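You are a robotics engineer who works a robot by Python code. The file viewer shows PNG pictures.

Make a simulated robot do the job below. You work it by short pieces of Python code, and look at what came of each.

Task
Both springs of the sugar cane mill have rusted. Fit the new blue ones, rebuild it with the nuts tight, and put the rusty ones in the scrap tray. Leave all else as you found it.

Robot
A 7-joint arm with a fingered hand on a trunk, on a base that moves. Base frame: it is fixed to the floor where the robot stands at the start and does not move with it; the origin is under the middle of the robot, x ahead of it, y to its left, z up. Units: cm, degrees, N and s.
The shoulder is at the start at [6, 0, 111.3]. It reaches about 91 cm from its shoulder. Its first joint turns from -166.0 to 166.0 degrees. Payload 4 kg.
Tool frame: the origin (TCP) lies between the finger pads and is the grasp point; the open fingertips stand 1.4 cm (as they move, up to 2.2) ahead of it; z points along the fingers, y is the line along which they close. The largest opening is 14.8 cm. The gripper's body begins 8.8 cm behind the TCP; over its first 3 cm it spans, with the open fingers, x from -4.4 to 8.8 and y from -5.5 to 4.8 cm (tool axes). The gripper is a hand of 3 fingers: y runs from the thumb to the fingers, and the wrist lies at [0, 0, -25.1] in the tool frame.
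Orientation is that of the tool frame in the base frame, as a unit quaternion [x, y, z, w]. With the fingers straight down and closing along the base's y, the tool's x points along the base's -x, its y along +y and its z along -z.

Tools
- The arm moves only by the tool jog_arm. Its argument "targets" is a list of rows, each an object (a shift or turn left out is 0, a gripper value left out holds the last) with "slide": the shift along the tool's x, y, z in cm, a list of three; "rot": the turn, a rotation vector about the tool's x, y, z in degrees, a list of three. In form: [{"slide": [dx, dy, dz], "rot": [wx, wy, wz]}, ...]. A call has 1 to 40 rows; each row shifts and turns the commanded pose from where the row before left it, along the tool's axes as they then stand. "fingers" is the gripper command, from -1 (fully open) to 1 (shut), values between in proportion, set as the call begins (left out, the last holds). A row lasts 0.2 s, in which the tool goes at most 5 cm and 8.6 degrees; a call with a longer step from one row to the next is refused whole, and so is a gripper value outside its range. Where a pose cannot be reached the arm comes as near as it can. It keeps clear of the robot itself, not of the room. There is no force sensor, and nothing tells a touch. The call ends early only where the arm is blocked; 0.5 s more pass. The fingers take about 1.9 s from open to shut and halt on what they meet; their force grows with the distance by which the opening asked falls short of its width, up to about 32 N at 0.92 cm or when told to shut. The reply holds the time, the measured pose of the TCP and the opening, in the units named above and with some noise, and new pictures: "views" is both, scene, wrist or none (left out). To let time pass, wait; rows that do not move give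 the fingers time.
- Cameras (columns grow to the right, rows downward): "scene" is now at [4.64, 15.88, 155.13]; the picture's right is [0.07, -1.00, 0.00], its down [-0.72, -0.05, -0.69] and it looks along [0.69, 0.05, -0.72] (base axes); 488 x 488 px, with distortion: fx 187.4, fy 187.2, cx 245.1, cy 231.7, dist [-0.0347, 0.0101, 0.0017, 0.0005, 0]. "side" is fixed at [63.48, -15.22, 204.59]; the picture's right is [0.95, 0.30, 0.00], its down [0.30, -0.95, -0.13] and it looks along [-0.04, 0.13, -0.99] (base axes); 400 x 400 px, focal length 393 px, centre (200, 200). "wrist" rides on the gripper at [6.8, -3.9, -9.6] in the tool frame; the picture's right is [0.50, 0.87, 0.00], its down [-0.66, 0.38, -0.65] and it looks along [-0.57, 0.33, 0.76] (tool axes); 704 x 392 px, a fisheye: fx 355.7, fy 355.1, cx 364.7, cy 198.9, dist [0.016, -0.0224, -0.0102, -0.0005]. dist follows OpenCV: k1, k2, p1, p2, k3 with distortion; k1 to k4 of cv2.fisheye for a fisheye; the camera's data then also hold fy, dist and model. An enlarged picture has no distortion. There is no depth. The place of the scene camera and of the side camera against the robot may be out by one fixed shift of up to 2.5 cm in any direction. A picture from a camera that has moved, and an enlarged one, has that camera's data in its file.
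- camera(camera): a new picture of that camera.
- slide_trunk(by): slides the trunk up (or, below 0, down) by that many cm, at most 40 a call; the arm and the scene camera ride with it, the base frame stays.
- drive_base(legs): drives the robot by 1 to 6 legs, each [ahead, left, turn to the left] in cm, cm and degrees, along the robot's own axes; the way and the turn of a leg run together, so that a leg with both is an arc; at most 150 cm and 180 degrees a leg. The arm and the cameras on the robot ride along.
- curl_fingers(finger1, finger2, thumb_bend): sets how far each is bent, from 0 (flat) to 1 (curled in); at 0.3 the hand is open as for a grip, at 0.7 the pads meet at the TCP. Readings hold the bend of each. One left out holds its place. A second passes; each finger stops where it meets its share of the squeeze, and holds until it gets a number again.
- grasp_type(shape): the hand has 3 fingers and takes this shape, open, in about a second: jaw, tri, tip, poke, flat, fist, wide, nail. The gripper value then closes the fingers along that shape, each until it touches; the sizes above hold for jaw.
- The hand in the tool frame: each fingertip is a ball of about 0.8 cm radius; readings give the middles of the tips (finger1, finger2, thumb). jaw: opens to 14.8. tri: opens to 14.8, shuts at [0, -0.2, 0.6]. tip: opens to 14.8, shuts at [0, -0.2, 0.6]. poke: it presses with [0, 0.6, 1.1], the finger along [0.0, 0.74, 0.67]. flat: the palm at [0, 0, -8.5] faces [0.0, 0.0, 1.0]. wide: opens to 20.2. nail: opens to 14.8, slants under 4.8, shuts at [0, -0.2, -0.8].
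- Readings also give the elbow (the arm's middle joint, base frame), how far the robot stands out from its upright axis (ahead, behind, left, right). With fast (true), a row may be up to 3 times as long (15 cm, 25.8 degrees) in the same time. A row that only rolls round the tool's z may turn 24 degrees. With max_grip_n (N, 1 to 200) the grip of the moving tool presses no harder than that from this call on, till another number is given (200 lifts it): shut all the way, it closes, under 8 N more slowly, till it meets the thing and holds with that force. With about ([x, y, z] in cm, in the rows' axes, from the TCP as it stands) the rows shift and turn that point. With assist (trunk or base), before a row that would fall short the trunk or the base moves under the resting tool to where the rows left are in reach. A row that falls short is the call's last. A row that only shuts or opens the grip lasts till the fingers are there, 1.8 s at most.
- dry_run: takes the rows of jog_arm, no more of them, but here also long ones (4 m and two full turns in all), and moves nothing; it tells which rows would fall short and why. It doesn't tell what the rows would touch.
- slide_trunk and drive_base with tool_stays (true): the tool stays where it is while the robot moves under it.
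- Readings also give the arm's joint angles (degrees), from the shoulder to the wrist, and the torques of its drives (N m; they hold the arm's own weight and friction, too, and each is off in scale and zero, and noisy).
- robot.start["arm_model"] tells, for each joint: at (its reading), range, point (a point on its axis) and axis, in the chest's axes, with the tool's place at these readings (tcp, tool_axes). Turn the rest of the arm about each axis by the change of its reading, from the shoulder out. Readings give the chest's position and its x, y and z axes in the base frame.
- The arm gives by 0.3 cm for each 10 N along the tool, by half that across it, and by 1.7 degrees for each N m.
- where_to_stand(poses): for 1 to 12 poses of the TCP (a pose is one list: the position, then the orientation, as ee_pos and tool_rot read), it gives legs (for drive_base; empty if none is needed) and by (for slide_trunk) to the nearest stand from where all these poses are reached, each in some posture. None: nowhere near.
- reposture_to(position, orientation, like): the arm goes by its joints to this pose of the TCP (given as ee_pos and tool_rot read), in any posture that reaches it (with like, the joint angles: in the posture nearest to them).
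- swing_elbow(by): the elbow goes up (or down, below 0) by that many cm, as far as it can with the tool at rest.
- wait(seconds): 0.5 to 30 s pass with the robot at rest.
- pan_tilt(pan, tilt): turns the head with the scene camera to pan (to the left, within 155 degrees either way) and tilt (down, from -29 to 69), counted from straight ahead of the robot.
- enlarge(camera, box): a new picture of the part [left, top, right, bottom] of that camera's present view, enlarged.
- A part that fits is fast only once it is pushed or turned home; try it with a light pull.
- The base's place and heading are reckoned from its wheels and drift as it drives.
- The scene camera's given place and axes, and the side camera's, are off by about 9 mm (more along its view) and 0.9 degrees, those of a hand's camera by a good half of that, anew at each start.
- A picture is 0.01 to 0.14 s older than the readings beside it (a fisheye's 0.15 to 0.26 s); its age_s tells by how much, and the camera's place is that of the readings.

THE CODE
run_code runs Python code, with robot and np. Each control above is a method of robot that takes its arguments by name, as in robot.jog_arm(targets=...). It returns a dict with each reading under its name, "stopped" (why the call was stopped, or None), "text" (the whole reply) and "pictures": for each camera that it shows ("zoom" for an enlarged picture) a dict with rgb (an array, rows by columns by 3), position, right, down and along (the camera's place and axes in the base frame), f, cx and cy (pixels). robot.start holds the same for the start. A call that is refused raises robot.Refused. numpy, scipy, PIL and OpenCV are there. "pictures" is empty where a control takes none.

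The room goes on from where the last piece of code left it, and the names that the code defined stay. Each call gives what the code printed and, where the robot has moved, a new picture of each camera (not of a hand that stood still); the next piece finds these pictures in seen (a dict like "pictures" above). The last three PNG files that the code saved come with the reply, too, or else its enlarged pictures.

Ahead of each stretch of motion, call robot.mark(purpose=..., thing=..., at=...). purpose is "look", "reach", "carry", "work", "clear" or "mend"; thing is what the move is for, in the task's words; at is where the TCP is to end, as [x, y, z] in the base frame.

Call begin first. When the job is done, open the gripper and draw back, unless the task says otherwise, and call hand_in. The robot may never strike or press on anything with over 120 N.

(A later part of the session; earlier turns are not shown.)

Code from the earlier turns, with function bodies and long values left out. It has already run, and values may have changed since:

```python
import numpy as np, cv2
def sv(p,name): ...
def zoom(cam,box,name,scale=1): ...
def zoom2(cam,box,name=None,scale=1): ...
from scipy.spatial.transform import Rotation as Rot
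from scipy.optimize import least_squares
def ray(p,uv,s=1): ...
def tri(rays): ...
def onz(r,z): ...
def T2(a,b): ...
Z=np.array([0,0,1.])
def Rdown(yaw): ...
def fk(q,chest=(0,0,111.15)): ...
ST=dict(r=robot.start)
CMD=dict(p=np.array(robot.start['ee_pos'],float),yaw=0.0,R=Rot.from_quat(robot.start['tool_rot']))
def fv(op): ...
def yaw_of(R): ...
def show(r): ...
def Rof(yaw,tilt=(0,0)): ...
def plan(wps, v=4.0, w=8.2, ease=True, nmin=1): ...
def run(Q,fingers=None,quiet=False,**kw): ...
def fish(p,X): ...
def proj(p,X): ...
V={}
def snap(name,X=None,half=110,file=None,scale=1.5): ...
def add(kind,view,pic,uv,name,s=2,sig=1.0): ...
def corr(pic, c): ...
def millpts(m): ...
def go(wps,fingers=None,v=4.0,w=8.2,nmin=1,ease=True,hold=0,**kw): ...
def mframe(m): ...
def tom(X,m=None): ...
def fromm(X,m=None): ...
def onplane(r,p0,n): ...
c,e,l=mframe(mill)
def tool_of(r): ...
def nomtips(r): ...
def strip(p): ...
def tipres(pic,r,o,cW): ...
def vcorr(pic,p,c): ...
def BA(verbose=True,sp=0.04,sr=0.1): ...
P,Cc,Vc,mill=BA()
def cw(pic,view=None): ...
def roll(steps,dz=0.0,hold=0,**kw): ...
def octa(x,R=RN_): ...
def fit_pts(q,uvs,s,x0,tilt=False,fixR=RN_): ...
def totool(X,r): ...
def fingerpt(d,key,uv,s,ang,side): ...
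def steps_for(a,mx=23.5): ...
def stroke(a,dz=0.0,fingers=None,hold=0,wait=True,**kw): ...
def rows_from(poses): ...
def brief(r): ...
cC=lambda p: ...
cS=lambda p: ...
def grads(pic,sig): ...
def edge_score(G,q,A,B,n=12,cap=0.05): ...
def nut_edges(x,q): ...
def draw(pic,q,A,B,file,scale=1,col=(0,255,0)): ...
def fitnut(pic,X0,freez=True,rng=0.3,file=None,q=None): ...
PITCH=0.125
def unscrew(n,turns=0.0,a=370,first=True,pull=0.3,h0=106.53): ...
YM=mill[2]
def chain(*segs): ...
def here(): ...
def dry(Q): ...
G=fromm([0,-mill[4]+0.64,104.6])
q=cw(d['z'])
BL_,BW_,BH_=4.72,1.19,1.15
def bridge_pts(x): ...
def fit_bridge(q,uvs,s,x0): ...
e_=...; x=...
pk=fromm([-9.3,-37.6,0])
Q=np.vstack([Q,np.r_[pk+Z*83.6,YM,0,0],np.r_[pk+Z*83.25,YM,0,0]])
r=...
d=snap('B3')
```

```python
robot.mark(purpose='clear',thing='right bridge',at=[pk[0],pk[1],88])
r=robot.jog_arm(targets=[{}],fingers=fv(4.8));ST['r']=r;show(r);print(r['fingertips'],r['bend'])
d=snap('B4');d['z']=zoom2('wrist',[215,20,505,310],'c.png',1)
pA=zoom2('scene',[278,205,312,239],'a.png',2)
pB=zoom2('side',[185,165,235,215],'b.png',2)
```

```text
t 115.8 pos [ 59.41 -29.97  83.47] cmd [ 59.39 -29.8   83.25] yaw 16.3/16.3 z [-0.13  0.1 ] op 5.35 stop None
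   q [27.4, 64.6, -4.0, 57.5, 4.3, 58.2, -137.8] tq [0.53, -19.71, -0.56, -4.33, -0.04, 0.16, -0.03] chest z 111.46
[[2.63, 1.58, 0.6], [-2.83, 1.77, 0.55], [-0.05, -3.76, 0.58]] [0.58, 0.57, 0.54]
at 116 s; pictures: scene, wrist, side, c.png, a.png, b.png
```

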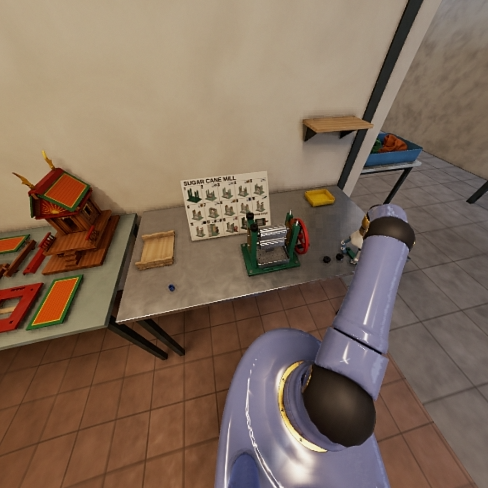

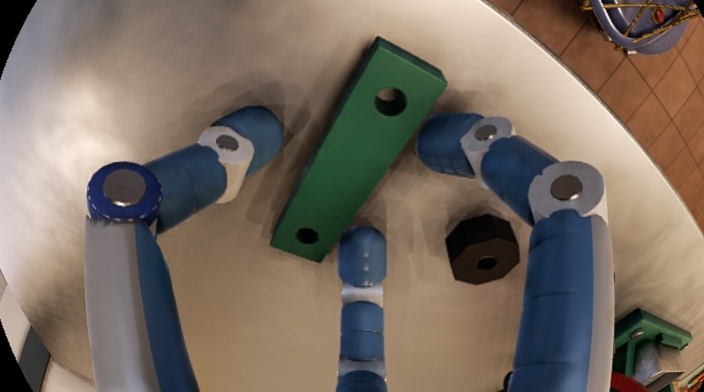

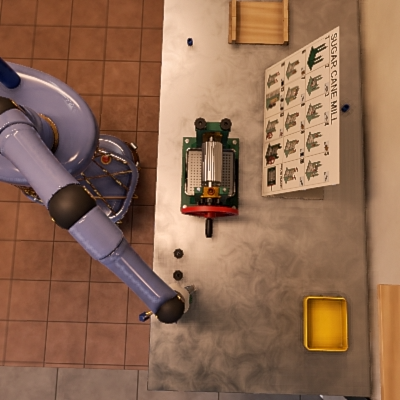

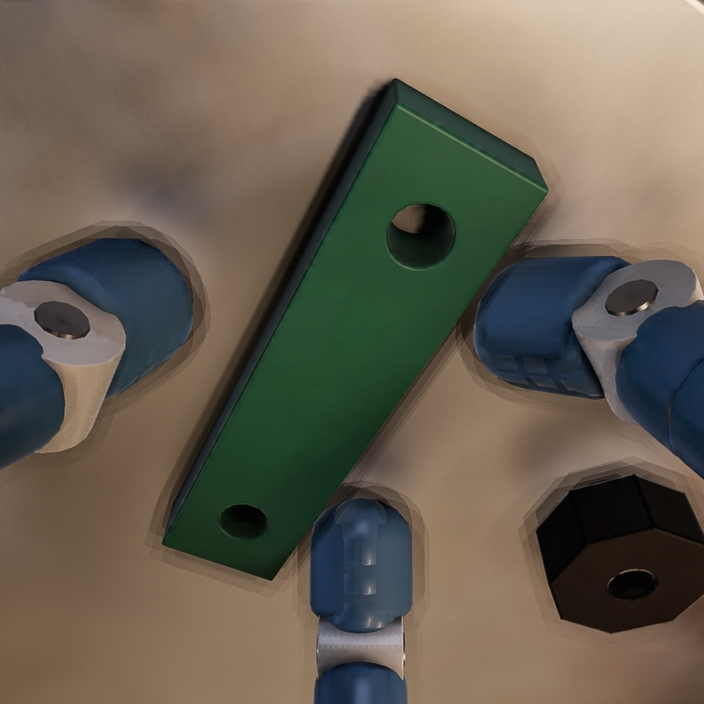

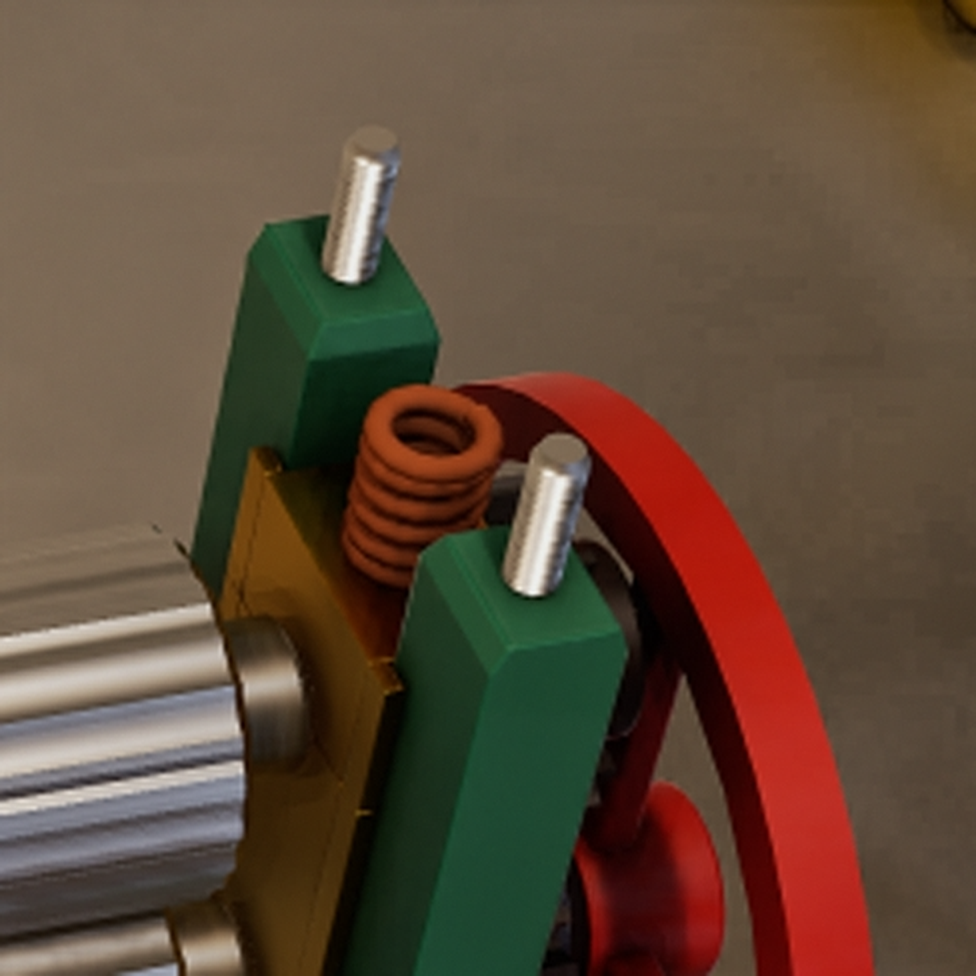

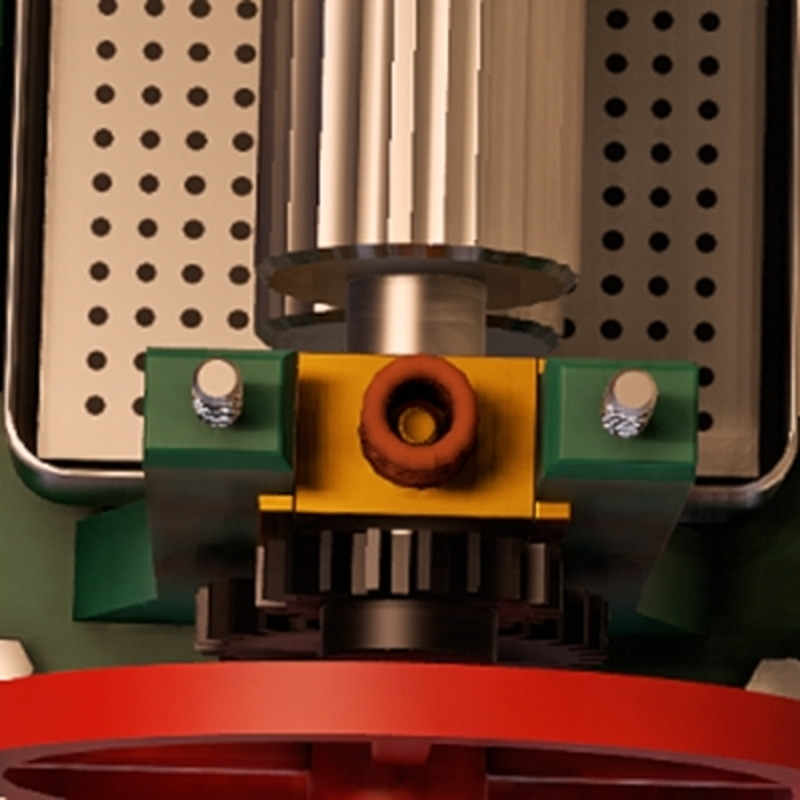

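```python
x,e_=fit_bridge(cw(V['B4']['z']),[(394,104),(547,190),(163,543),(273,580),(421,236),(244,521),(394,78),(535,160)],1,np.r_[pk+Z*83,YM,0,0]);print('bridge',x,e_);BRP={'R':x}
for n,a,b in [('studN',(564,451),(218,380)),('studF',(375,140),(633,389)),('spring',(433,429),(420,409))]:
    X,e_=tri([ray(cC(pA),a,2),ray(cS(pB),b,2)]);print(n,tom(X),e_)
print('side only', [tom(onz(ray(cS(pB),uv,2),z)) for uv,z in [((218,380),105.75),((633,389),105.75),((420,409),103.3),((417,423),101.8),((294,352),103.1),((294,470),103.1),((543,478),103.1),((545,360),103.1),((365,409),103.2),((476,409),103.2)]])
# roller: end face ellipse seen from the side camera, shaft
print('roller',[tom(onz(ray(cS(pB),uv,2),98.7)) for uv in [(257,275),(580,281)]],'gear',[tom(onz(ray(cS(pB),uv,2),98.7)) for uv in [(257,575),(562,575)]])
print('roller top',tom(onplane(ray(cS(pB),(417,244),2),fromm([0,-6.0,0]),l)),tom(onplane(ray(cC(pA),(158,525),2),fromm([0,-6.0,0]),l)))
print('shaft',tom(onplane(ray(cC(pA),(268,690),2),fromm([0,-6.7,0]),l)))
print('wheel top',tom(onplane(ray(cC(pA),(690,490),2),fromm([0,-13.3,0]),l)),tom(onplane(ray(cC(pA),(560,378),2),fromm([0,-13.3,0]),l)))
```

```text
bridge [ 59.6  -30.68  83.17  17.9    0.28   0.81] 0.6626803185578554
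studN [ -3.31  -8.6  105.62] [0.01 0.01]
studF [  3.33  -8.59 105.65] [0.02 0.02]
spring [ -0.01  -8.57 103.07] [0.01 0.01]
side only [array([ -3.3 ,  -8.62, 105.75]), array([  3.33,  -8.59, 105.75]), array([ -0.01,  -8.6 , 103.3 ]), array([ -0.02,  -8.59, 101.8 ]), array([ -2.09,  -7.67, 103.1 ]), array([ -2.04,  -9.63, 103.1 ]), array([  2.04,  -9.66, 103.1 ]), array([  2.03,  -7.7 , 103.1 ]), array([ -0.91,  -8.6 , 103.2 ]), array([  0.91,  -8.56, 103.2 ])]
roller [array([-2.76, -5.58, 98.7 ]), array([ 2.79, -5.54, 98.7 ])] gear [array([ -2.62, -10.78,  98.7 ]), array([  2.58, -10.64,  98.7 ])]
roller top [ -0.14  -6.   104.07] [ 2.65 -6.   99.27]
shaft [-0.33 -6.7  98.55]
wheel top [  0.51 -13.3  100.38] [  4.6  -13.31  98.99]
at 116 s; pictures: none, as the robot has not moved
```

```python
SR=fromm([0,-8.58,0]);G=fromm([0,-8.58+0.95,0])
robot.mark(purpose='reach',thing='rusty right spring',at=[G[0],G[1],102.9])
Q=plan([(pk+Z*88,YM),(pk+[0,3,102],YM),([60,-7,109.5],YM),(G+Z*106.5,YM)],v=4.4)
if dry(Q): r=run(Q,fingers=fv(4.6))
r=robot.curl_fingers(finger1=0.662,finger2=0.662,thumb_bend=0.575);ST['r']=r;show(r);print(r['fingertips'],r['bend'])
d=snap('S0');d['z']=zoom2('wrist',[245,30,475,260],'a.png',1.5)
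```

```text
13 every row is in reach
t 118.9 pos [ 59.73   1.57 106.39] cmd [ 59.88   1.57 106.5 ] yaw 16.3/16.3 z [-0.24  0.08] op 4.68 stop None
   q [-2.4, 33.6, -1.0, 73.3, 0.6, 73.2, -105.1] tq [0.33, -17.88, 0.22, -5.29, 0.15, -0.02, -0.12] chest z 111.26
t 120.2 pos [ 59.74   1.52 106.42] cmd [ 59.88   1.57 106.5 ] yaw 16.3/16.3 z [-0.24  0.08] op 2.84 stop None
   q [-2.3, 33.6, -1.0, 73.3, 0.7, 73.2, -105.2] tq [-0.13, -17.41, -0.05, -5.35, 0.02, 0.03, -0.06] chest z 111.26
[[1.59, 0.93, 0.71], [-1.51, 0.93, 0.7], [-0.06, -3.04, 0.6]] [0.64, 0.65, 0.57]
at 120 s; pictures: scene, wrist, side, a.png
```

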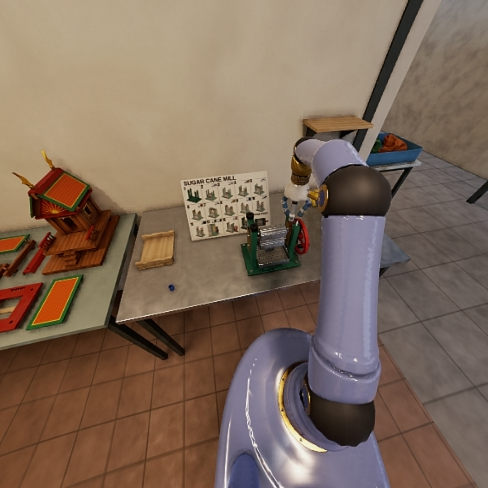

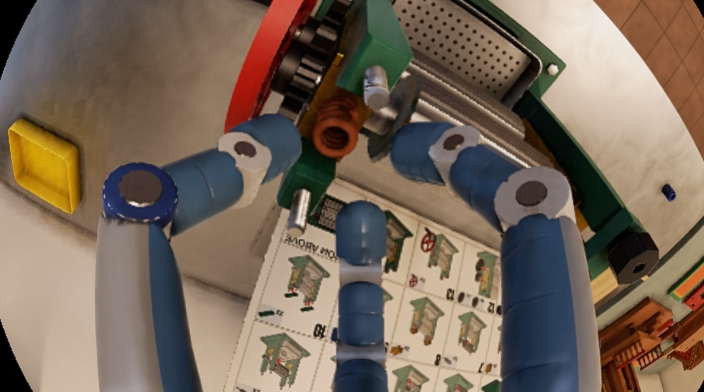

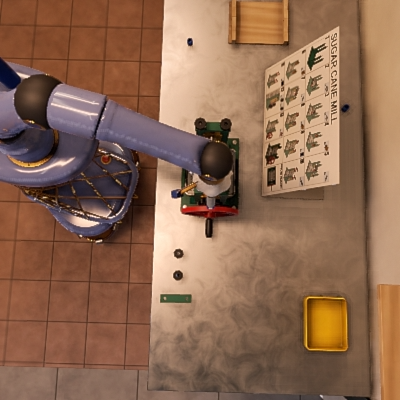

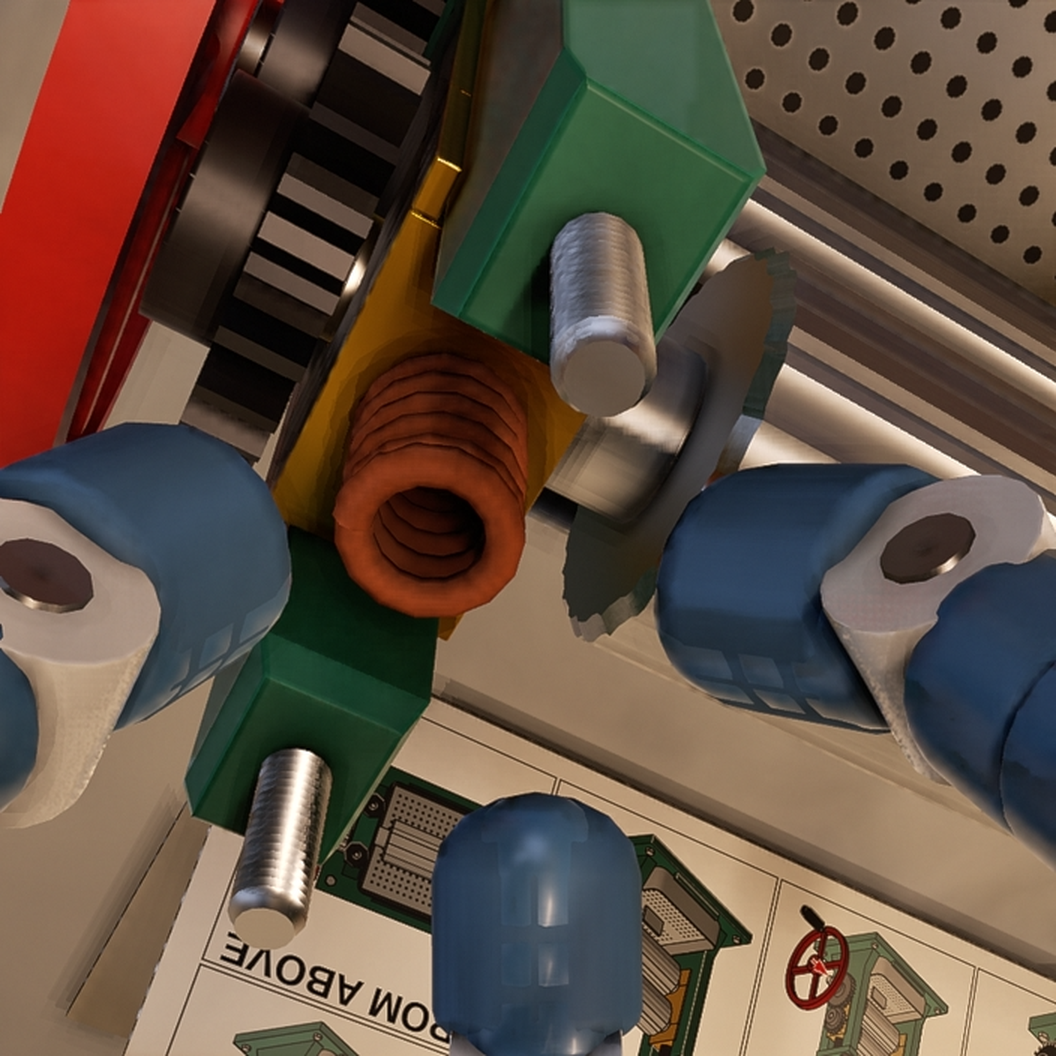

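```python
q=cw(d['z'])
print([tom(onz(ray(q,uv,1.5),z)) for uv,z in [((604,377),105.72),((264,928),105.72),((430,531),103.0),((430,531),103.2),((334,525),103.0),((526,535),103.0)]])
print(tri([ray(q,(430,531),1.5),(SR,Z)]),'TCP',tom(r['ee_pos']))
r=go([(G+[0.05,0.03,102.85],YM)],v=1.3,hold=1);print(tom(r['ee_pos']),r['fingertips'],r['bend'])
d=snap('S1');d['z']=zoom2('wrist',[245,60,475,290],'a.png',1)
```

```text
[array([ -3.28,  -8.61, 105.72]), array([  3.43,  -8.58, 105.72]), array([  0.05,  -8.59, 103.  ]), array([ -0.06,  -8.63, 103.2 ]), array([  0.46,  -9.47, 103.  ]), array([ -0.39,  -7.72, 103.  ])]
(array([ 60.16,   0.65, 103.07]), array([0.01, 0.01])) TCP [ -0.15  -7.64 106.42]
t 121.3 pos [ 59.97   1.57 102.9 ] cmd [ 59.93   1.6  102.85] yaw 16.3/16.3 z [-0.24  0.08] op 2.64 stop None
   q [-2.1, 35.5, -0.7, 76.2, 0.6, 68.4, -105.2] tq [-0.18, -18.19, 0.06, -5.14, 0.05, -0.08, -0.05] chest z 111.26
[  0.08  -7.66 102.9 ] [[1.26, 0.78, 0.6], [-1.4, 0.75, 0.54], [-0.06, -3.04, 0.6]] [0.66, 0.66, 0.57]
at 121 s; pictures: scene, wrist, side, a.png
```

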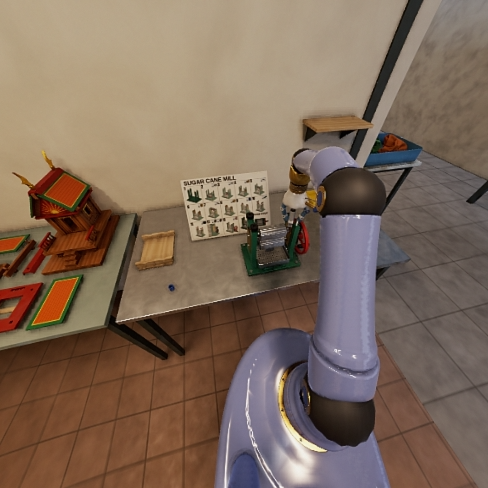

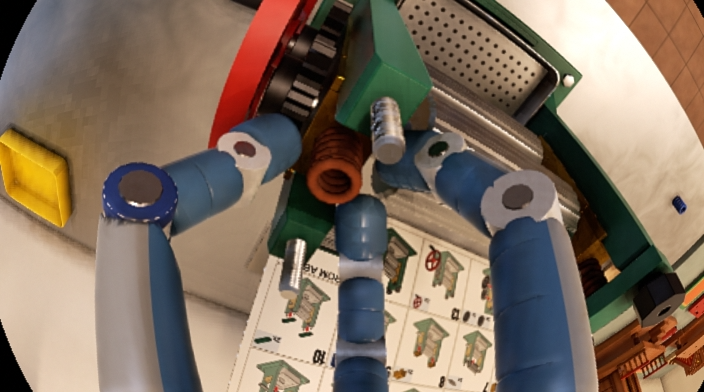

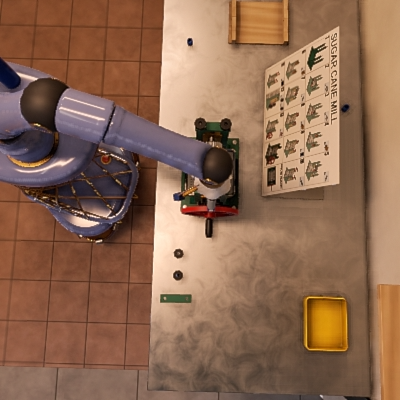

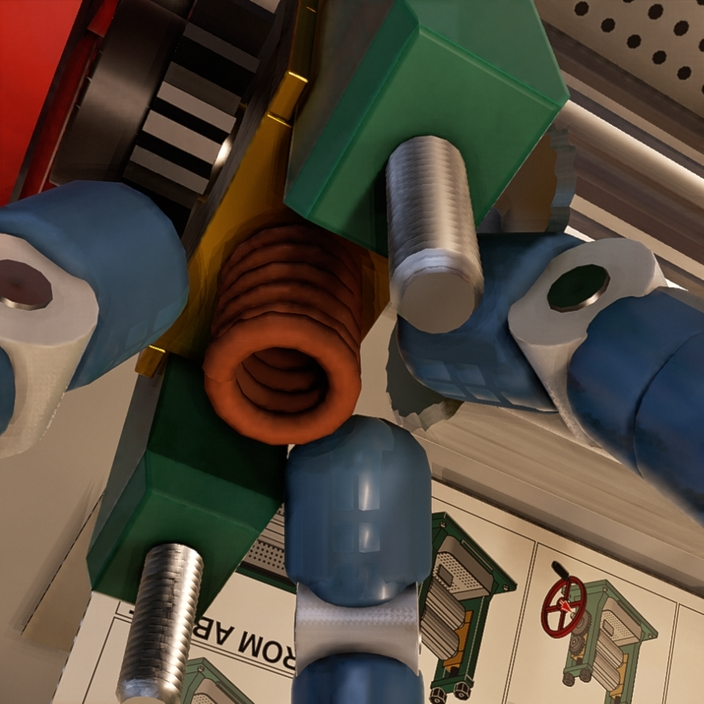

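```python
r=robot.curl_fingers(finger1=0.695,finger2=0.695,thumb_bend=0.622);ST['r']=r;show(r);print(r['fingertips'],r['bend'])
d=snap('S2');d['z']=zoom2('wrist',[245,60,475,290],'a.png',1)
robot.mark(purpose='carry',thing='rusty right spring',at=[G[0],G[1],107])
r=go([(CMD['p']+Z*4.2,YM)],v=1.0,hold=1);print(tom(r['ee_pos']),r['fingertips'],r['bend'])
d=snap('S3');d['z']=zoom2('wrist',[245,30,475,260],'b.png',1.5)
```

```text
t 122.6 pos [ 59.91   1.42 102.95] cmd [ 59.93   1.6  102.85] yaw 16.3/16.3 z [-0.13  0.1 ] op 1.48 stop None
   q [-2.0, 35.5, -0.8, 76.2, 0.6, 68.3, -105.2] tq [-1.15, -17.12, 0.91, -5.0, 0.58, 0.2, -0.08] chest z 111.26
[[0.91, 0.62, 0.53], [-0.92, 0.57, 0.72], [-0.05, -2.28, 0.64]] [0.68, 0.68, 0.62]
t 124.2 pos [ 59.82   1.8  107.18] cmd [ 59.93   1.6  107.05] yaw 16.3/16.3 z [-0.13  0.1 ] op 1.46 stop None
   q [-3.2, 33.8, -2.4, 71.6, 1.5, 74.6, -105.6] tq [0.05, -17.01, -0.1, -5.61, 0.04, 0.04, -0.07] chest z 111.31
[  0.    -7.4  107.18] [[0.77, 0.44, 0.69], [-0.87, 0.51, 0.61], [-0.05, -2.28, 0.64]] [0.69, 0.69, 0.61]
at 124 s; pictures: scene, wrist, side, a.png, b.png
```

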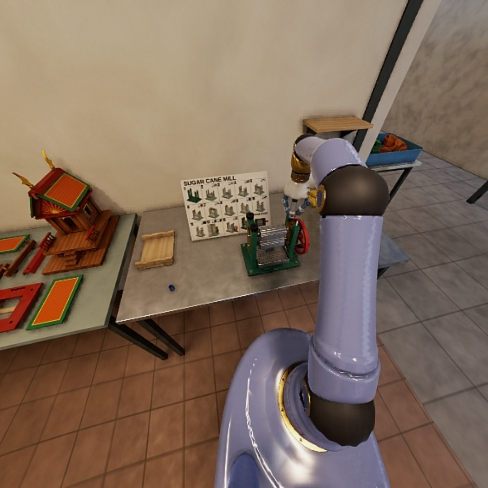

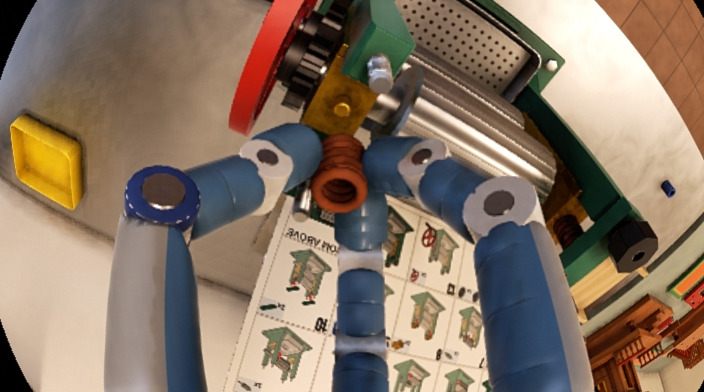

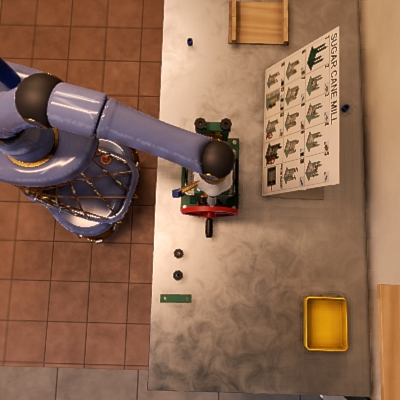

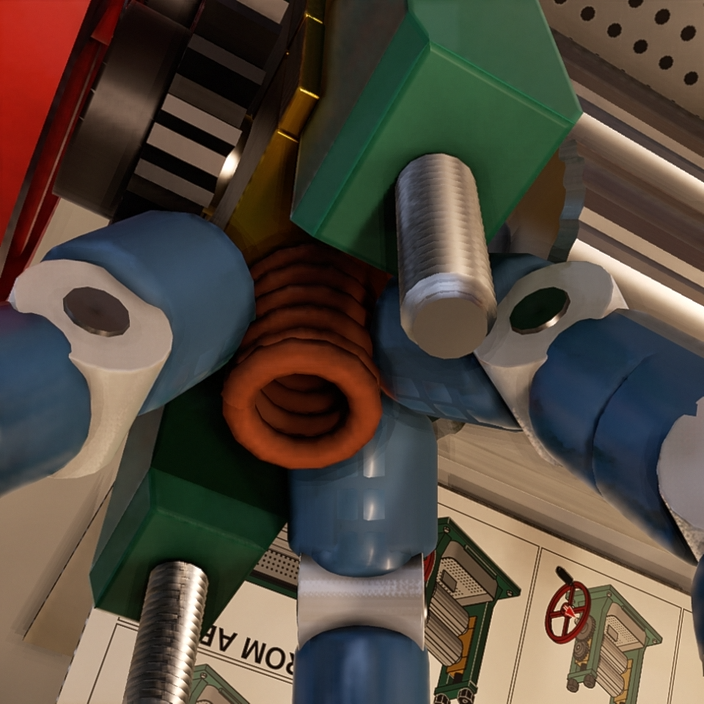

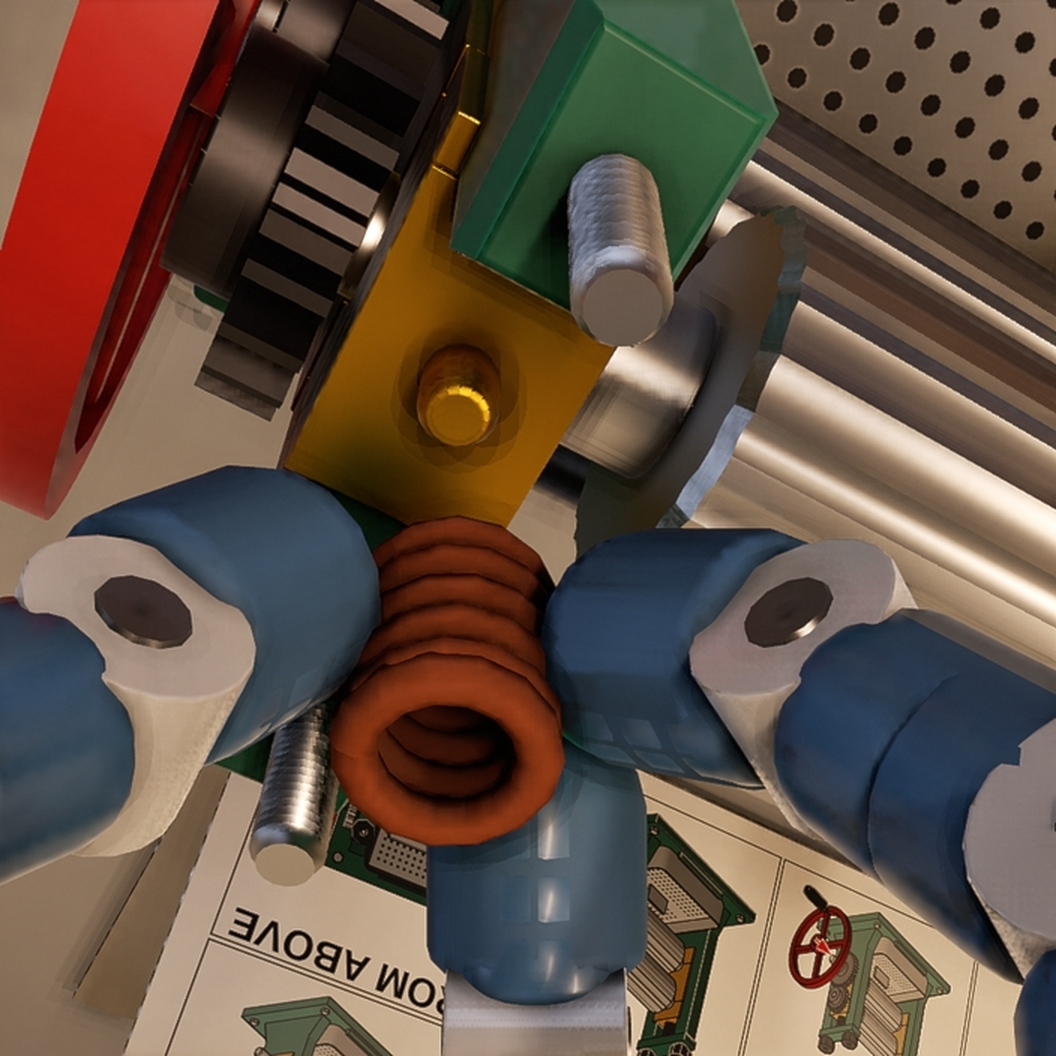

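```python
SL_,SRc,SRw=2.35,0.72,0.20
def raycirc(r,c,ax):
    a=np.linspace(0,2*np.pi,360);u=np.cross(ax,[1,0,0]);u/=np.linalg.norm(u);v=np.cross(ax,u)
    pts=c+SRc*(np.cos(a)[:,None]*u+np.sin(a)[:,None]*v)
    return np.linalg.norm(np.cross(pts-r[0],r[1]),axis=1).min()-SRw
def saxis(x): return Rot.from_rotvec([x[3],x[4],0],degrees=True).apply(Z)
def fit_spring(q,top,bot,s,X0,upright=False,z=None):
    rt=[ray(q,u,s) for u in top];rb=[ray(q,u,s) for u in bot]
    def res(x):
        ax=saxis(x)
        o=[raycirc(r_,x[:3]-SRw*ax,ax)/.012 for r_ in rt]+[raycirc(r_,x[:3]-(SL_-SRw)*ax,ax)/.015 for r_ in rb]
        o+=list(x[3:5]/(0.05 if upright else 8))
        if z is not None: o.append((x[2]-z[0])/z[1])
        return o
    o=least_squares(res,np.r_[X0,0,0],diff_step=None,x_scale=[.1,.1,.1,2,2]);x=o.x
    return x,x[:3]-SL_*saxis(x),np.sqrt(2*o.cost/len(o.fun))
q0=cw(V['S0']['z'])
x,b,e_=fit_spring(q0,[(334,520),(526,535),(430,617),(360,584),(505,589),(373,528),(486,535),(430,487),(430,580)],[(445,352),(400,362),(490,366)],1.5,SR+Z*103.2)
print('seated',tom(x[:3]),x[3:],tom(b),e_)
q=cw(d['z'])
x,b,e_=fit_spring(q,[(331,745),(564,755),(445,845),(365,812),(535,814),(378,750),(516,757),(445,705),(447,797)],[(460,516),(405,528),(515,531)],1.5,SR+Z*107.4)
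print('held',tom(x[:3]),x[3:],tom(b),e_,totool(x[:3],d['r']),totool(b,d['r']))
print('pin top',tri([ray(q,(458,421),1.5),(SR,Z)]),[tom(onz(ray(q,uv,1.5),101.6)) for uv in [(458,421),(418,402),(501,402)]])
print('studs',[tom(onz(ray(q,uv,1.5),105.72)) for uv in [(619,306),(285,864)]])
```

```text
seated [ -0.39  -8.75 104.02] [0.81 0.97] [ -0.41  -8.71 101.67] 1.1253442231705435
held [ -0.7   -8.49 108.46] [-10.84  -4.72] [ -0.64  -8.97 106.16] 4.279198630441648 [ 0.7  -1.09 -1.28] [ 0.64 -1.58  1.02]
pin top (array([ 60.13,   0.7 , 101.74]), array([0.04, 0.04])) [array([  0.04,  -8.48, 101.6 ]), array([  0.05,  -8.97, 101.6 ]), array([ -0.4 ,  -8.17, 101.6 ])]
studs [array([ -3.35,  -8.59, 105.72]), array([  3.43,  -8.53, 105.72])]
at 124 s; pictures: none, as the robot has not moved
```

```python
SRc,SRw=0.775,0.2;SL_=2.45
x,b,e_=fit_spring(q0,[(334,520),(526,535),(430,617),(360,584),(505,589),(373,528),(486,535),(430,487),(430,580)],[(445,352),(400,362),(490,366)],1.5,SR+Z*103.2)
print('seated',tom(x[:3]),x[3:],tom(b),e_)
x,b,e_=fit_spring(q,[(331,745),(564,755),(445,845),(365,812),(535,814),(378,750),(516,757),(445,705),(447,797)],[(460,516),(405,528),(515,531)],1.5,SR+Z*107.5)
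print('held',tom(x[:3]),x[3:],tom(b),e_,totool(x[:3],d['r']),totool(b,d['r']))
pk=fromm([-2.3,-28.5+0.8,0]);print(pk,np.linalg.norm(pk[:2]-[6,0]))
Q=plan([([60.5,-6,109],YM),([62.3,-17.5,104],YM),(pk+Z*93,YM),(pk+Z*85.0,YM)],v=4.2)
dry(Q)
```

```text
seated [  0.09  -8.58 103.2 ] [0.17 1.98] [  0.01  -8.54 100.76] 0.5775461765607233
held [ -0.26  -8.3  107.89] [-11.65  -3.92] [ -0.23  -8.82 105.5 ] 4.159723420435403 [ 0.26 -0.91 -0.71] [ 0.23 -1.43  1.68]
[ 63.32 -18.33   0.  ] 60.182404071560406
11 every row is in reach
at 124 s; pictures: scene, wrist, side
```

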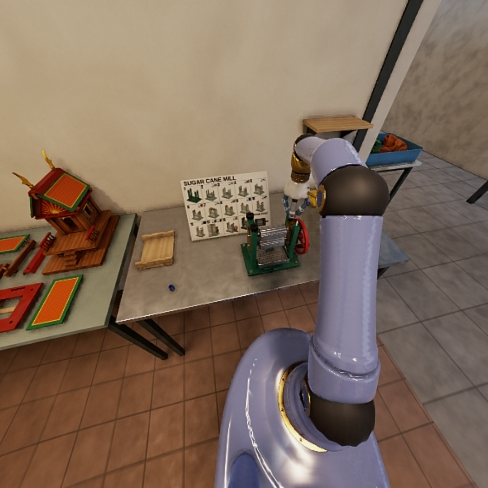

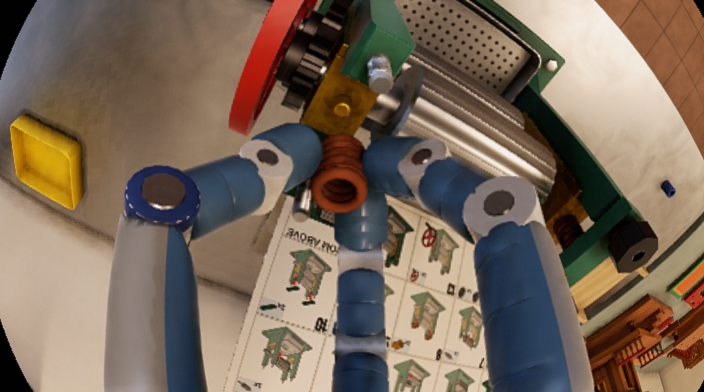

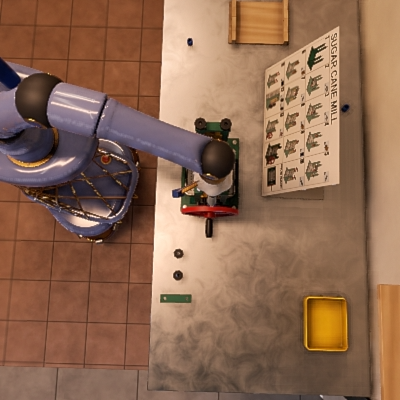

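```python
def fit_spring2(q,top,bot,s,z0,**kw):
    c=np.mean(top[:2],0);best=None
    for dz in (-.2,.2):
        for dv in (-6,0,6):
            X0=onz(ray(q,c+[0,dv],s),z0+dz-SRw)+Z*SRw
            o=fit_spring(q,top,bot,s,X0,**kw)
            if best is None or o[2]<best[2]: best=o
    return best
x,b,e_=fit_spring2(q,[(331,745),(564,755),(445,845),(365,812),(535,814),(378,750),(516,757),(445,705),(447,797)],[(460,516),(405,528),(515,531)],1.5,107.5)
print('held',tom(x[:3]),x[3:],tom(b),e_,totool(x[:3],d['r']),totool(b,d['r']))
zb=totool(b,d['r'])[2]
assert e_<2 and 1.8<zb<2.5
robot.mark(purpose='carry',thing='rusty right spring',at=[pk[0],pk[1],81.95+zb])
Q=np.vstack([Q,np.r_[pk+Z*(81.95+zb+0.25),YM,0,0],np.r_[pk+Z*(81.95+zb-0.2),YM,0,0]])
r=run(Q);print(r['fingertips'])
d=snap('S4');d['z']=zoom2('wrist',[245,60,475,290],'a.png',1)
```

```text
held [  0.12  -8.22 107.46] [-1.05  1.8 ] [  0.03  -8.24 105.01] 0.5338462538729756 [-0.12 -0.82 -0.28] [-0.04 -0.85  2.17]
t 127.2 pos [ 63.4  -18.21  83.99] cmd [ 63.32 -18.33  83.92] yaw 16.3/16.3 z [-0.24  0.08] op 1.43 stop None
   q [15.9, 61.8, -3.5, 62.1, 3.8, 56.3, -126.1] tq [-0.01, -20.81, -0.4, -5.11, 0.06, -0.1, -0.05] chest z 111.34
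[[0.77, 0.44, 0.69], [-0.87, 0.51, 0.61], [-0.05, -2.28, 0.64]]
at 127 s; pictures: scene, wrist, side, a.png
```

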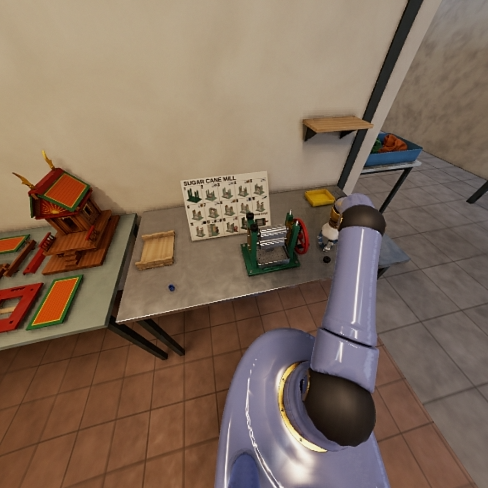

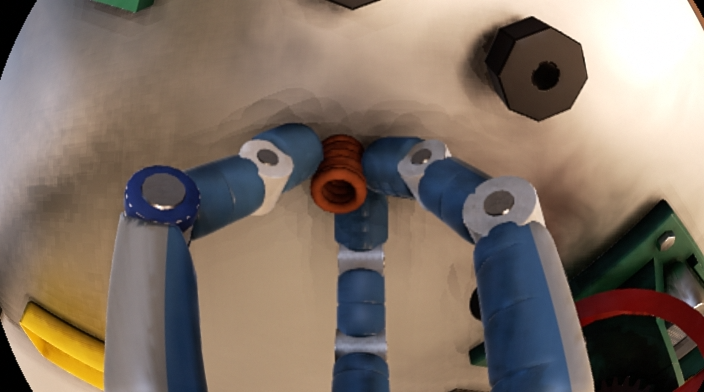

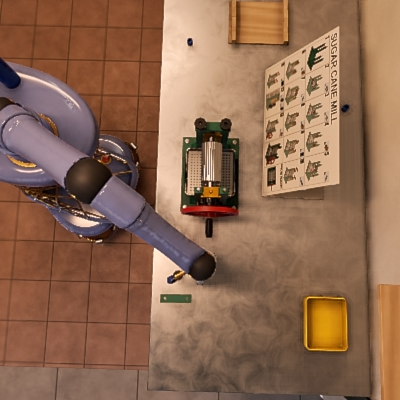

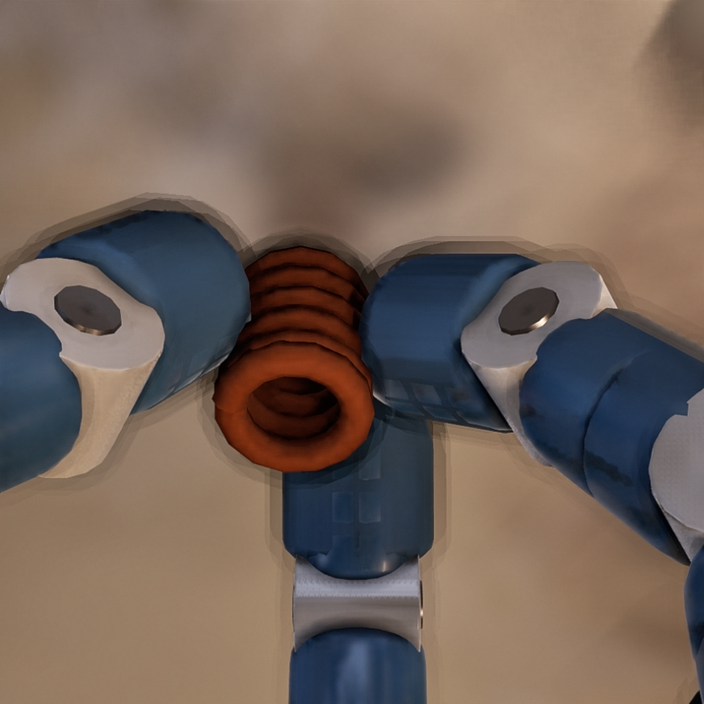

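```python
robot.mark(purpose='clear',thing='rusty right spring',at=[pk[0],pk[1],88])
r=robot.curl_fingers(finger1=0.645,finger2=0.645,thumb_bend=0.565);ST['r']=r;print(r['fingertips'])
d=snap('S5');d['z']=zoom2('wrist',[245,60,475,290],'b.png',1)
T=P['LN'].copy()
robot.mark(purpose='reach',thing='near left nut',at=[T[0],T[1],106.3])
Q=chain(([(pk+Z*87.5,YM)],dict(v=2.0,ease=False)),([(pk+[-1,0,100],-5),([60,-11,110],-60),([55.5,5,111.5],-160),([T[0],T[1],110],-245),([T[0],T[1],108],-260)],dict(v=4.5,w=19)))
Q=np.vstack([Q,np.r_[T[0],T[1],106.9,-261,0,0],np.r_[T[0],T[1],106.2,-261,0,0],np.r_[T[0],T[1],106.2,-261,0,0]])
if dry(Q):
    r=run(Q,fingers=fv(4.5),fast=True);print(r['elbow'],r['fingertips'])
    d=snap('LN0');d['z']=zoom2('wrist',[270,90,460,280])
    print(fitnut(d['z'],T,file='a.png'),T)
```

```text
[[1.5, 0.88, 0.61], [-1.51, 0.87, 0.65], [0.01, -3.33, 0.56]]
23 every row is in reach
t 132.9 pos [ 52.08  16.16 106.16] cmd [ 52.14  16.17 106.2 ] yaw 99.0/-261.0 z [-0.01  0.16] op 4.44 stop None
   q [-58.1, 36.8, -58.9, 87.4, 32.2, 74.2, 166.4] tq [-0.61, -14.68, -4.11, -4.12, -0.04, -0.13, -0.1] chest z 111.25
[20.17, 16.64, 137.21] [[2.63, 1.59, 0.63], [-2.64, 1.52, 0.64], [0.05, -3.03, 0.57]]
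(array([ 52.16,  15.88, 106.55,  16.6 ]), np.float64(0.6538642455931836)) [ 52.14  16.17 106.53]
at 133 s; pictures: scene, wrist, side, b.png, a.png
```

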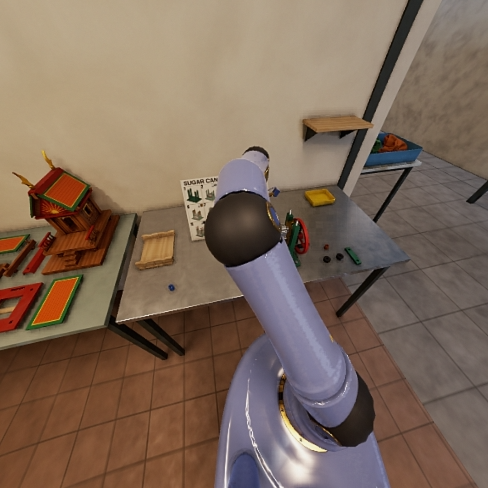

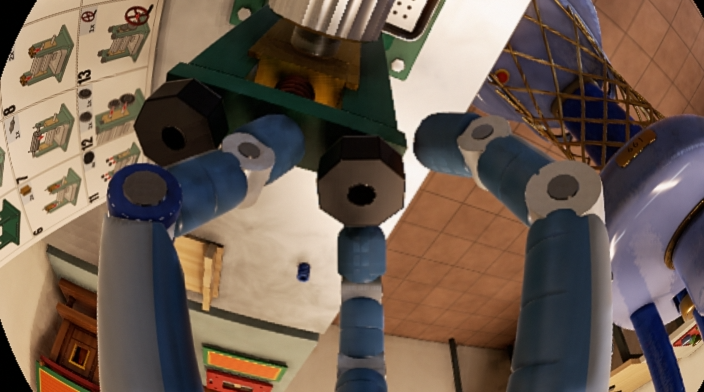

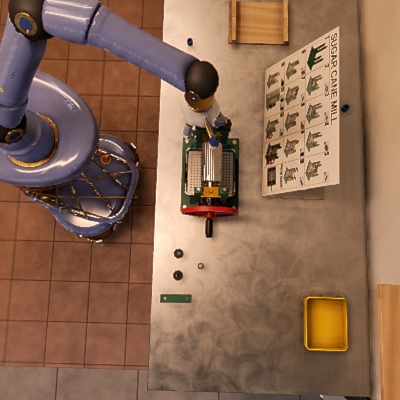

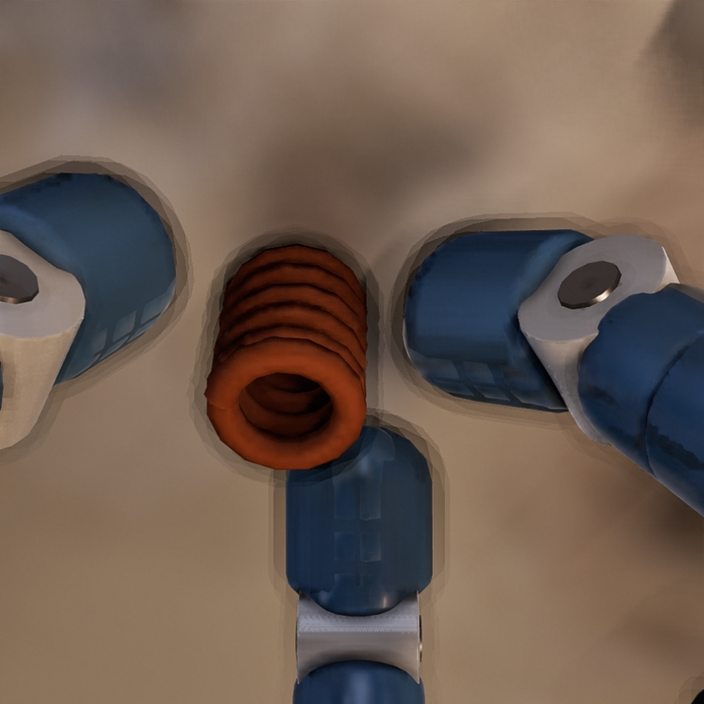

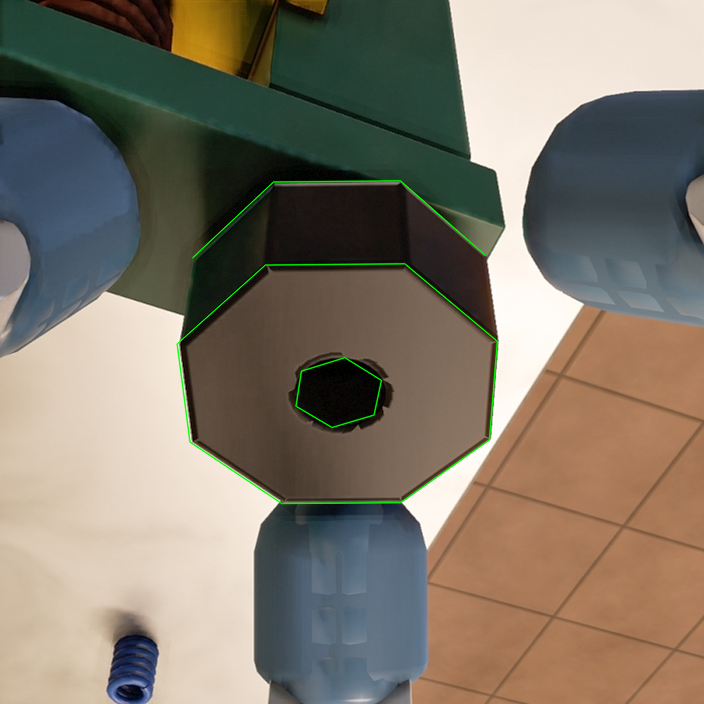

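```python
d['z2']=zoom2('wrist',[120,60,300,240]);print('LF',fitnut(d['z2'],P['LF'],rng=.4),P['LF'])
add('W','LN0',d['z'],(132,690),'s1',s=1,sig=2)
def stroke(a,dz=0.0,fingers=None,hold=0,wait=True,xy=None,**kw):
    tot=np.cumsum(steps_for(a));dxy=np.zeros(3) if xy is None else np.r_[np.array(xy)[:2]-CMD['p'][:2],0]
    Q=np.array([np.r_[CMD['p']+Z*dz*t/tot[-1]+dxy*min(1,(i+1)/2),CMD['yaw']+t,CMD['tilt']] for i,t in enumerate(tot)])
    if hold: Q=np.vstack([Q]+[Q[-1:]]*hold)
    if fingers is not None and wait: Q=np.vstack([here(),Q])
    if dz!=0 or xy is not None: kw['fast']=True
    return run(Q,fingers,**kw)
def unscrew(n,turns=0.0,a=368,first=True,pull=0.3,h0=106.53,xy=None):
    for k in range(n):
        if k>0 or not first:
            h=h0+PITCH*turns
            r=stroke(-a,dz=h-0.33-CMD['p'][2],fingers=fv(4.0),quiet=True)
            if r['stopped']: return turns,r
        r=stroke(a,dz=PITCH+(pull if k==n-1 else 0.03),fingers=1.0,quiet=True,max_grip_n=(200 if turns==0 else 12),hold=1 if k==n-1 else 0,xy=xy if k==0 else None)
        turns+=a/360;brief(r)
        if r['stopped']: break
    return turns,r
robot.mark(purpose='work',thing='near left nut',at=[T[0],16.02,107.0])
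turns,r=unscrew(4,xy=[52.15,16.02])
show(r)
d=snap('LN1');d['z']=zoom2('wrist',[270,90,460,280])
print(fitnut(d['z'],T+Z*.8,file='a.png'))
```

```text
LF (array([ 58.49,  17.84, 106.43,  17.03]), np.float64(0.5736673602591065)) [ 58.52  18.04 106.53]
t 137.6 z 106.29 cmd 106.36 xy [52.15, 16.28] J7 -172.1 tq [2.98, -18.99, -0.71, -8.06, -1.28, -0.12, -0.14] op 2.64 None
t 147.0 z 106.5 cmd 106.48 xy [52.1, 16.03] J7 -171.8 tq [-1.11, -16.64, 1.76, -5.91, 0.64, -0.45, -0.07] op 2.66 None
t 156.4 z 106.65 cmd 106.61 xy [52.13, 15.99] J7 -172.1 tq [-0.33, -15.64, 1.73, -5.33, 0.35, 0.41, -0.1] op 2.88 None
t 166.0 z 107.2 cmd 107.01 xy [52.27, 16.03] J7 -172.4 tq [0.03, -14.72, 0.65, -5.76, -0.12, -0.11, -0.05] op 2.7 None
t 166.0 pos [ 52.27  16.03 107.2 ] cmd [ 52.15  16.02 107.01] yaw 106.9/107.0 z [-0.09  0.07] op 2.7 stop None
   q [-7.0, 25.5, 16.6, 86.0, -7.5, 69.5, -172.4] tq [0.03, -14.72, 0.65, -5.76, -0.12, -0.11, -0.05] chest z 111.41
(array([ 52.1 ,  15.97, 107.46,  31.66]), np.float64(0.5994853356631759))
at 166 s; pictures: scene, wrist, side, a.png
```

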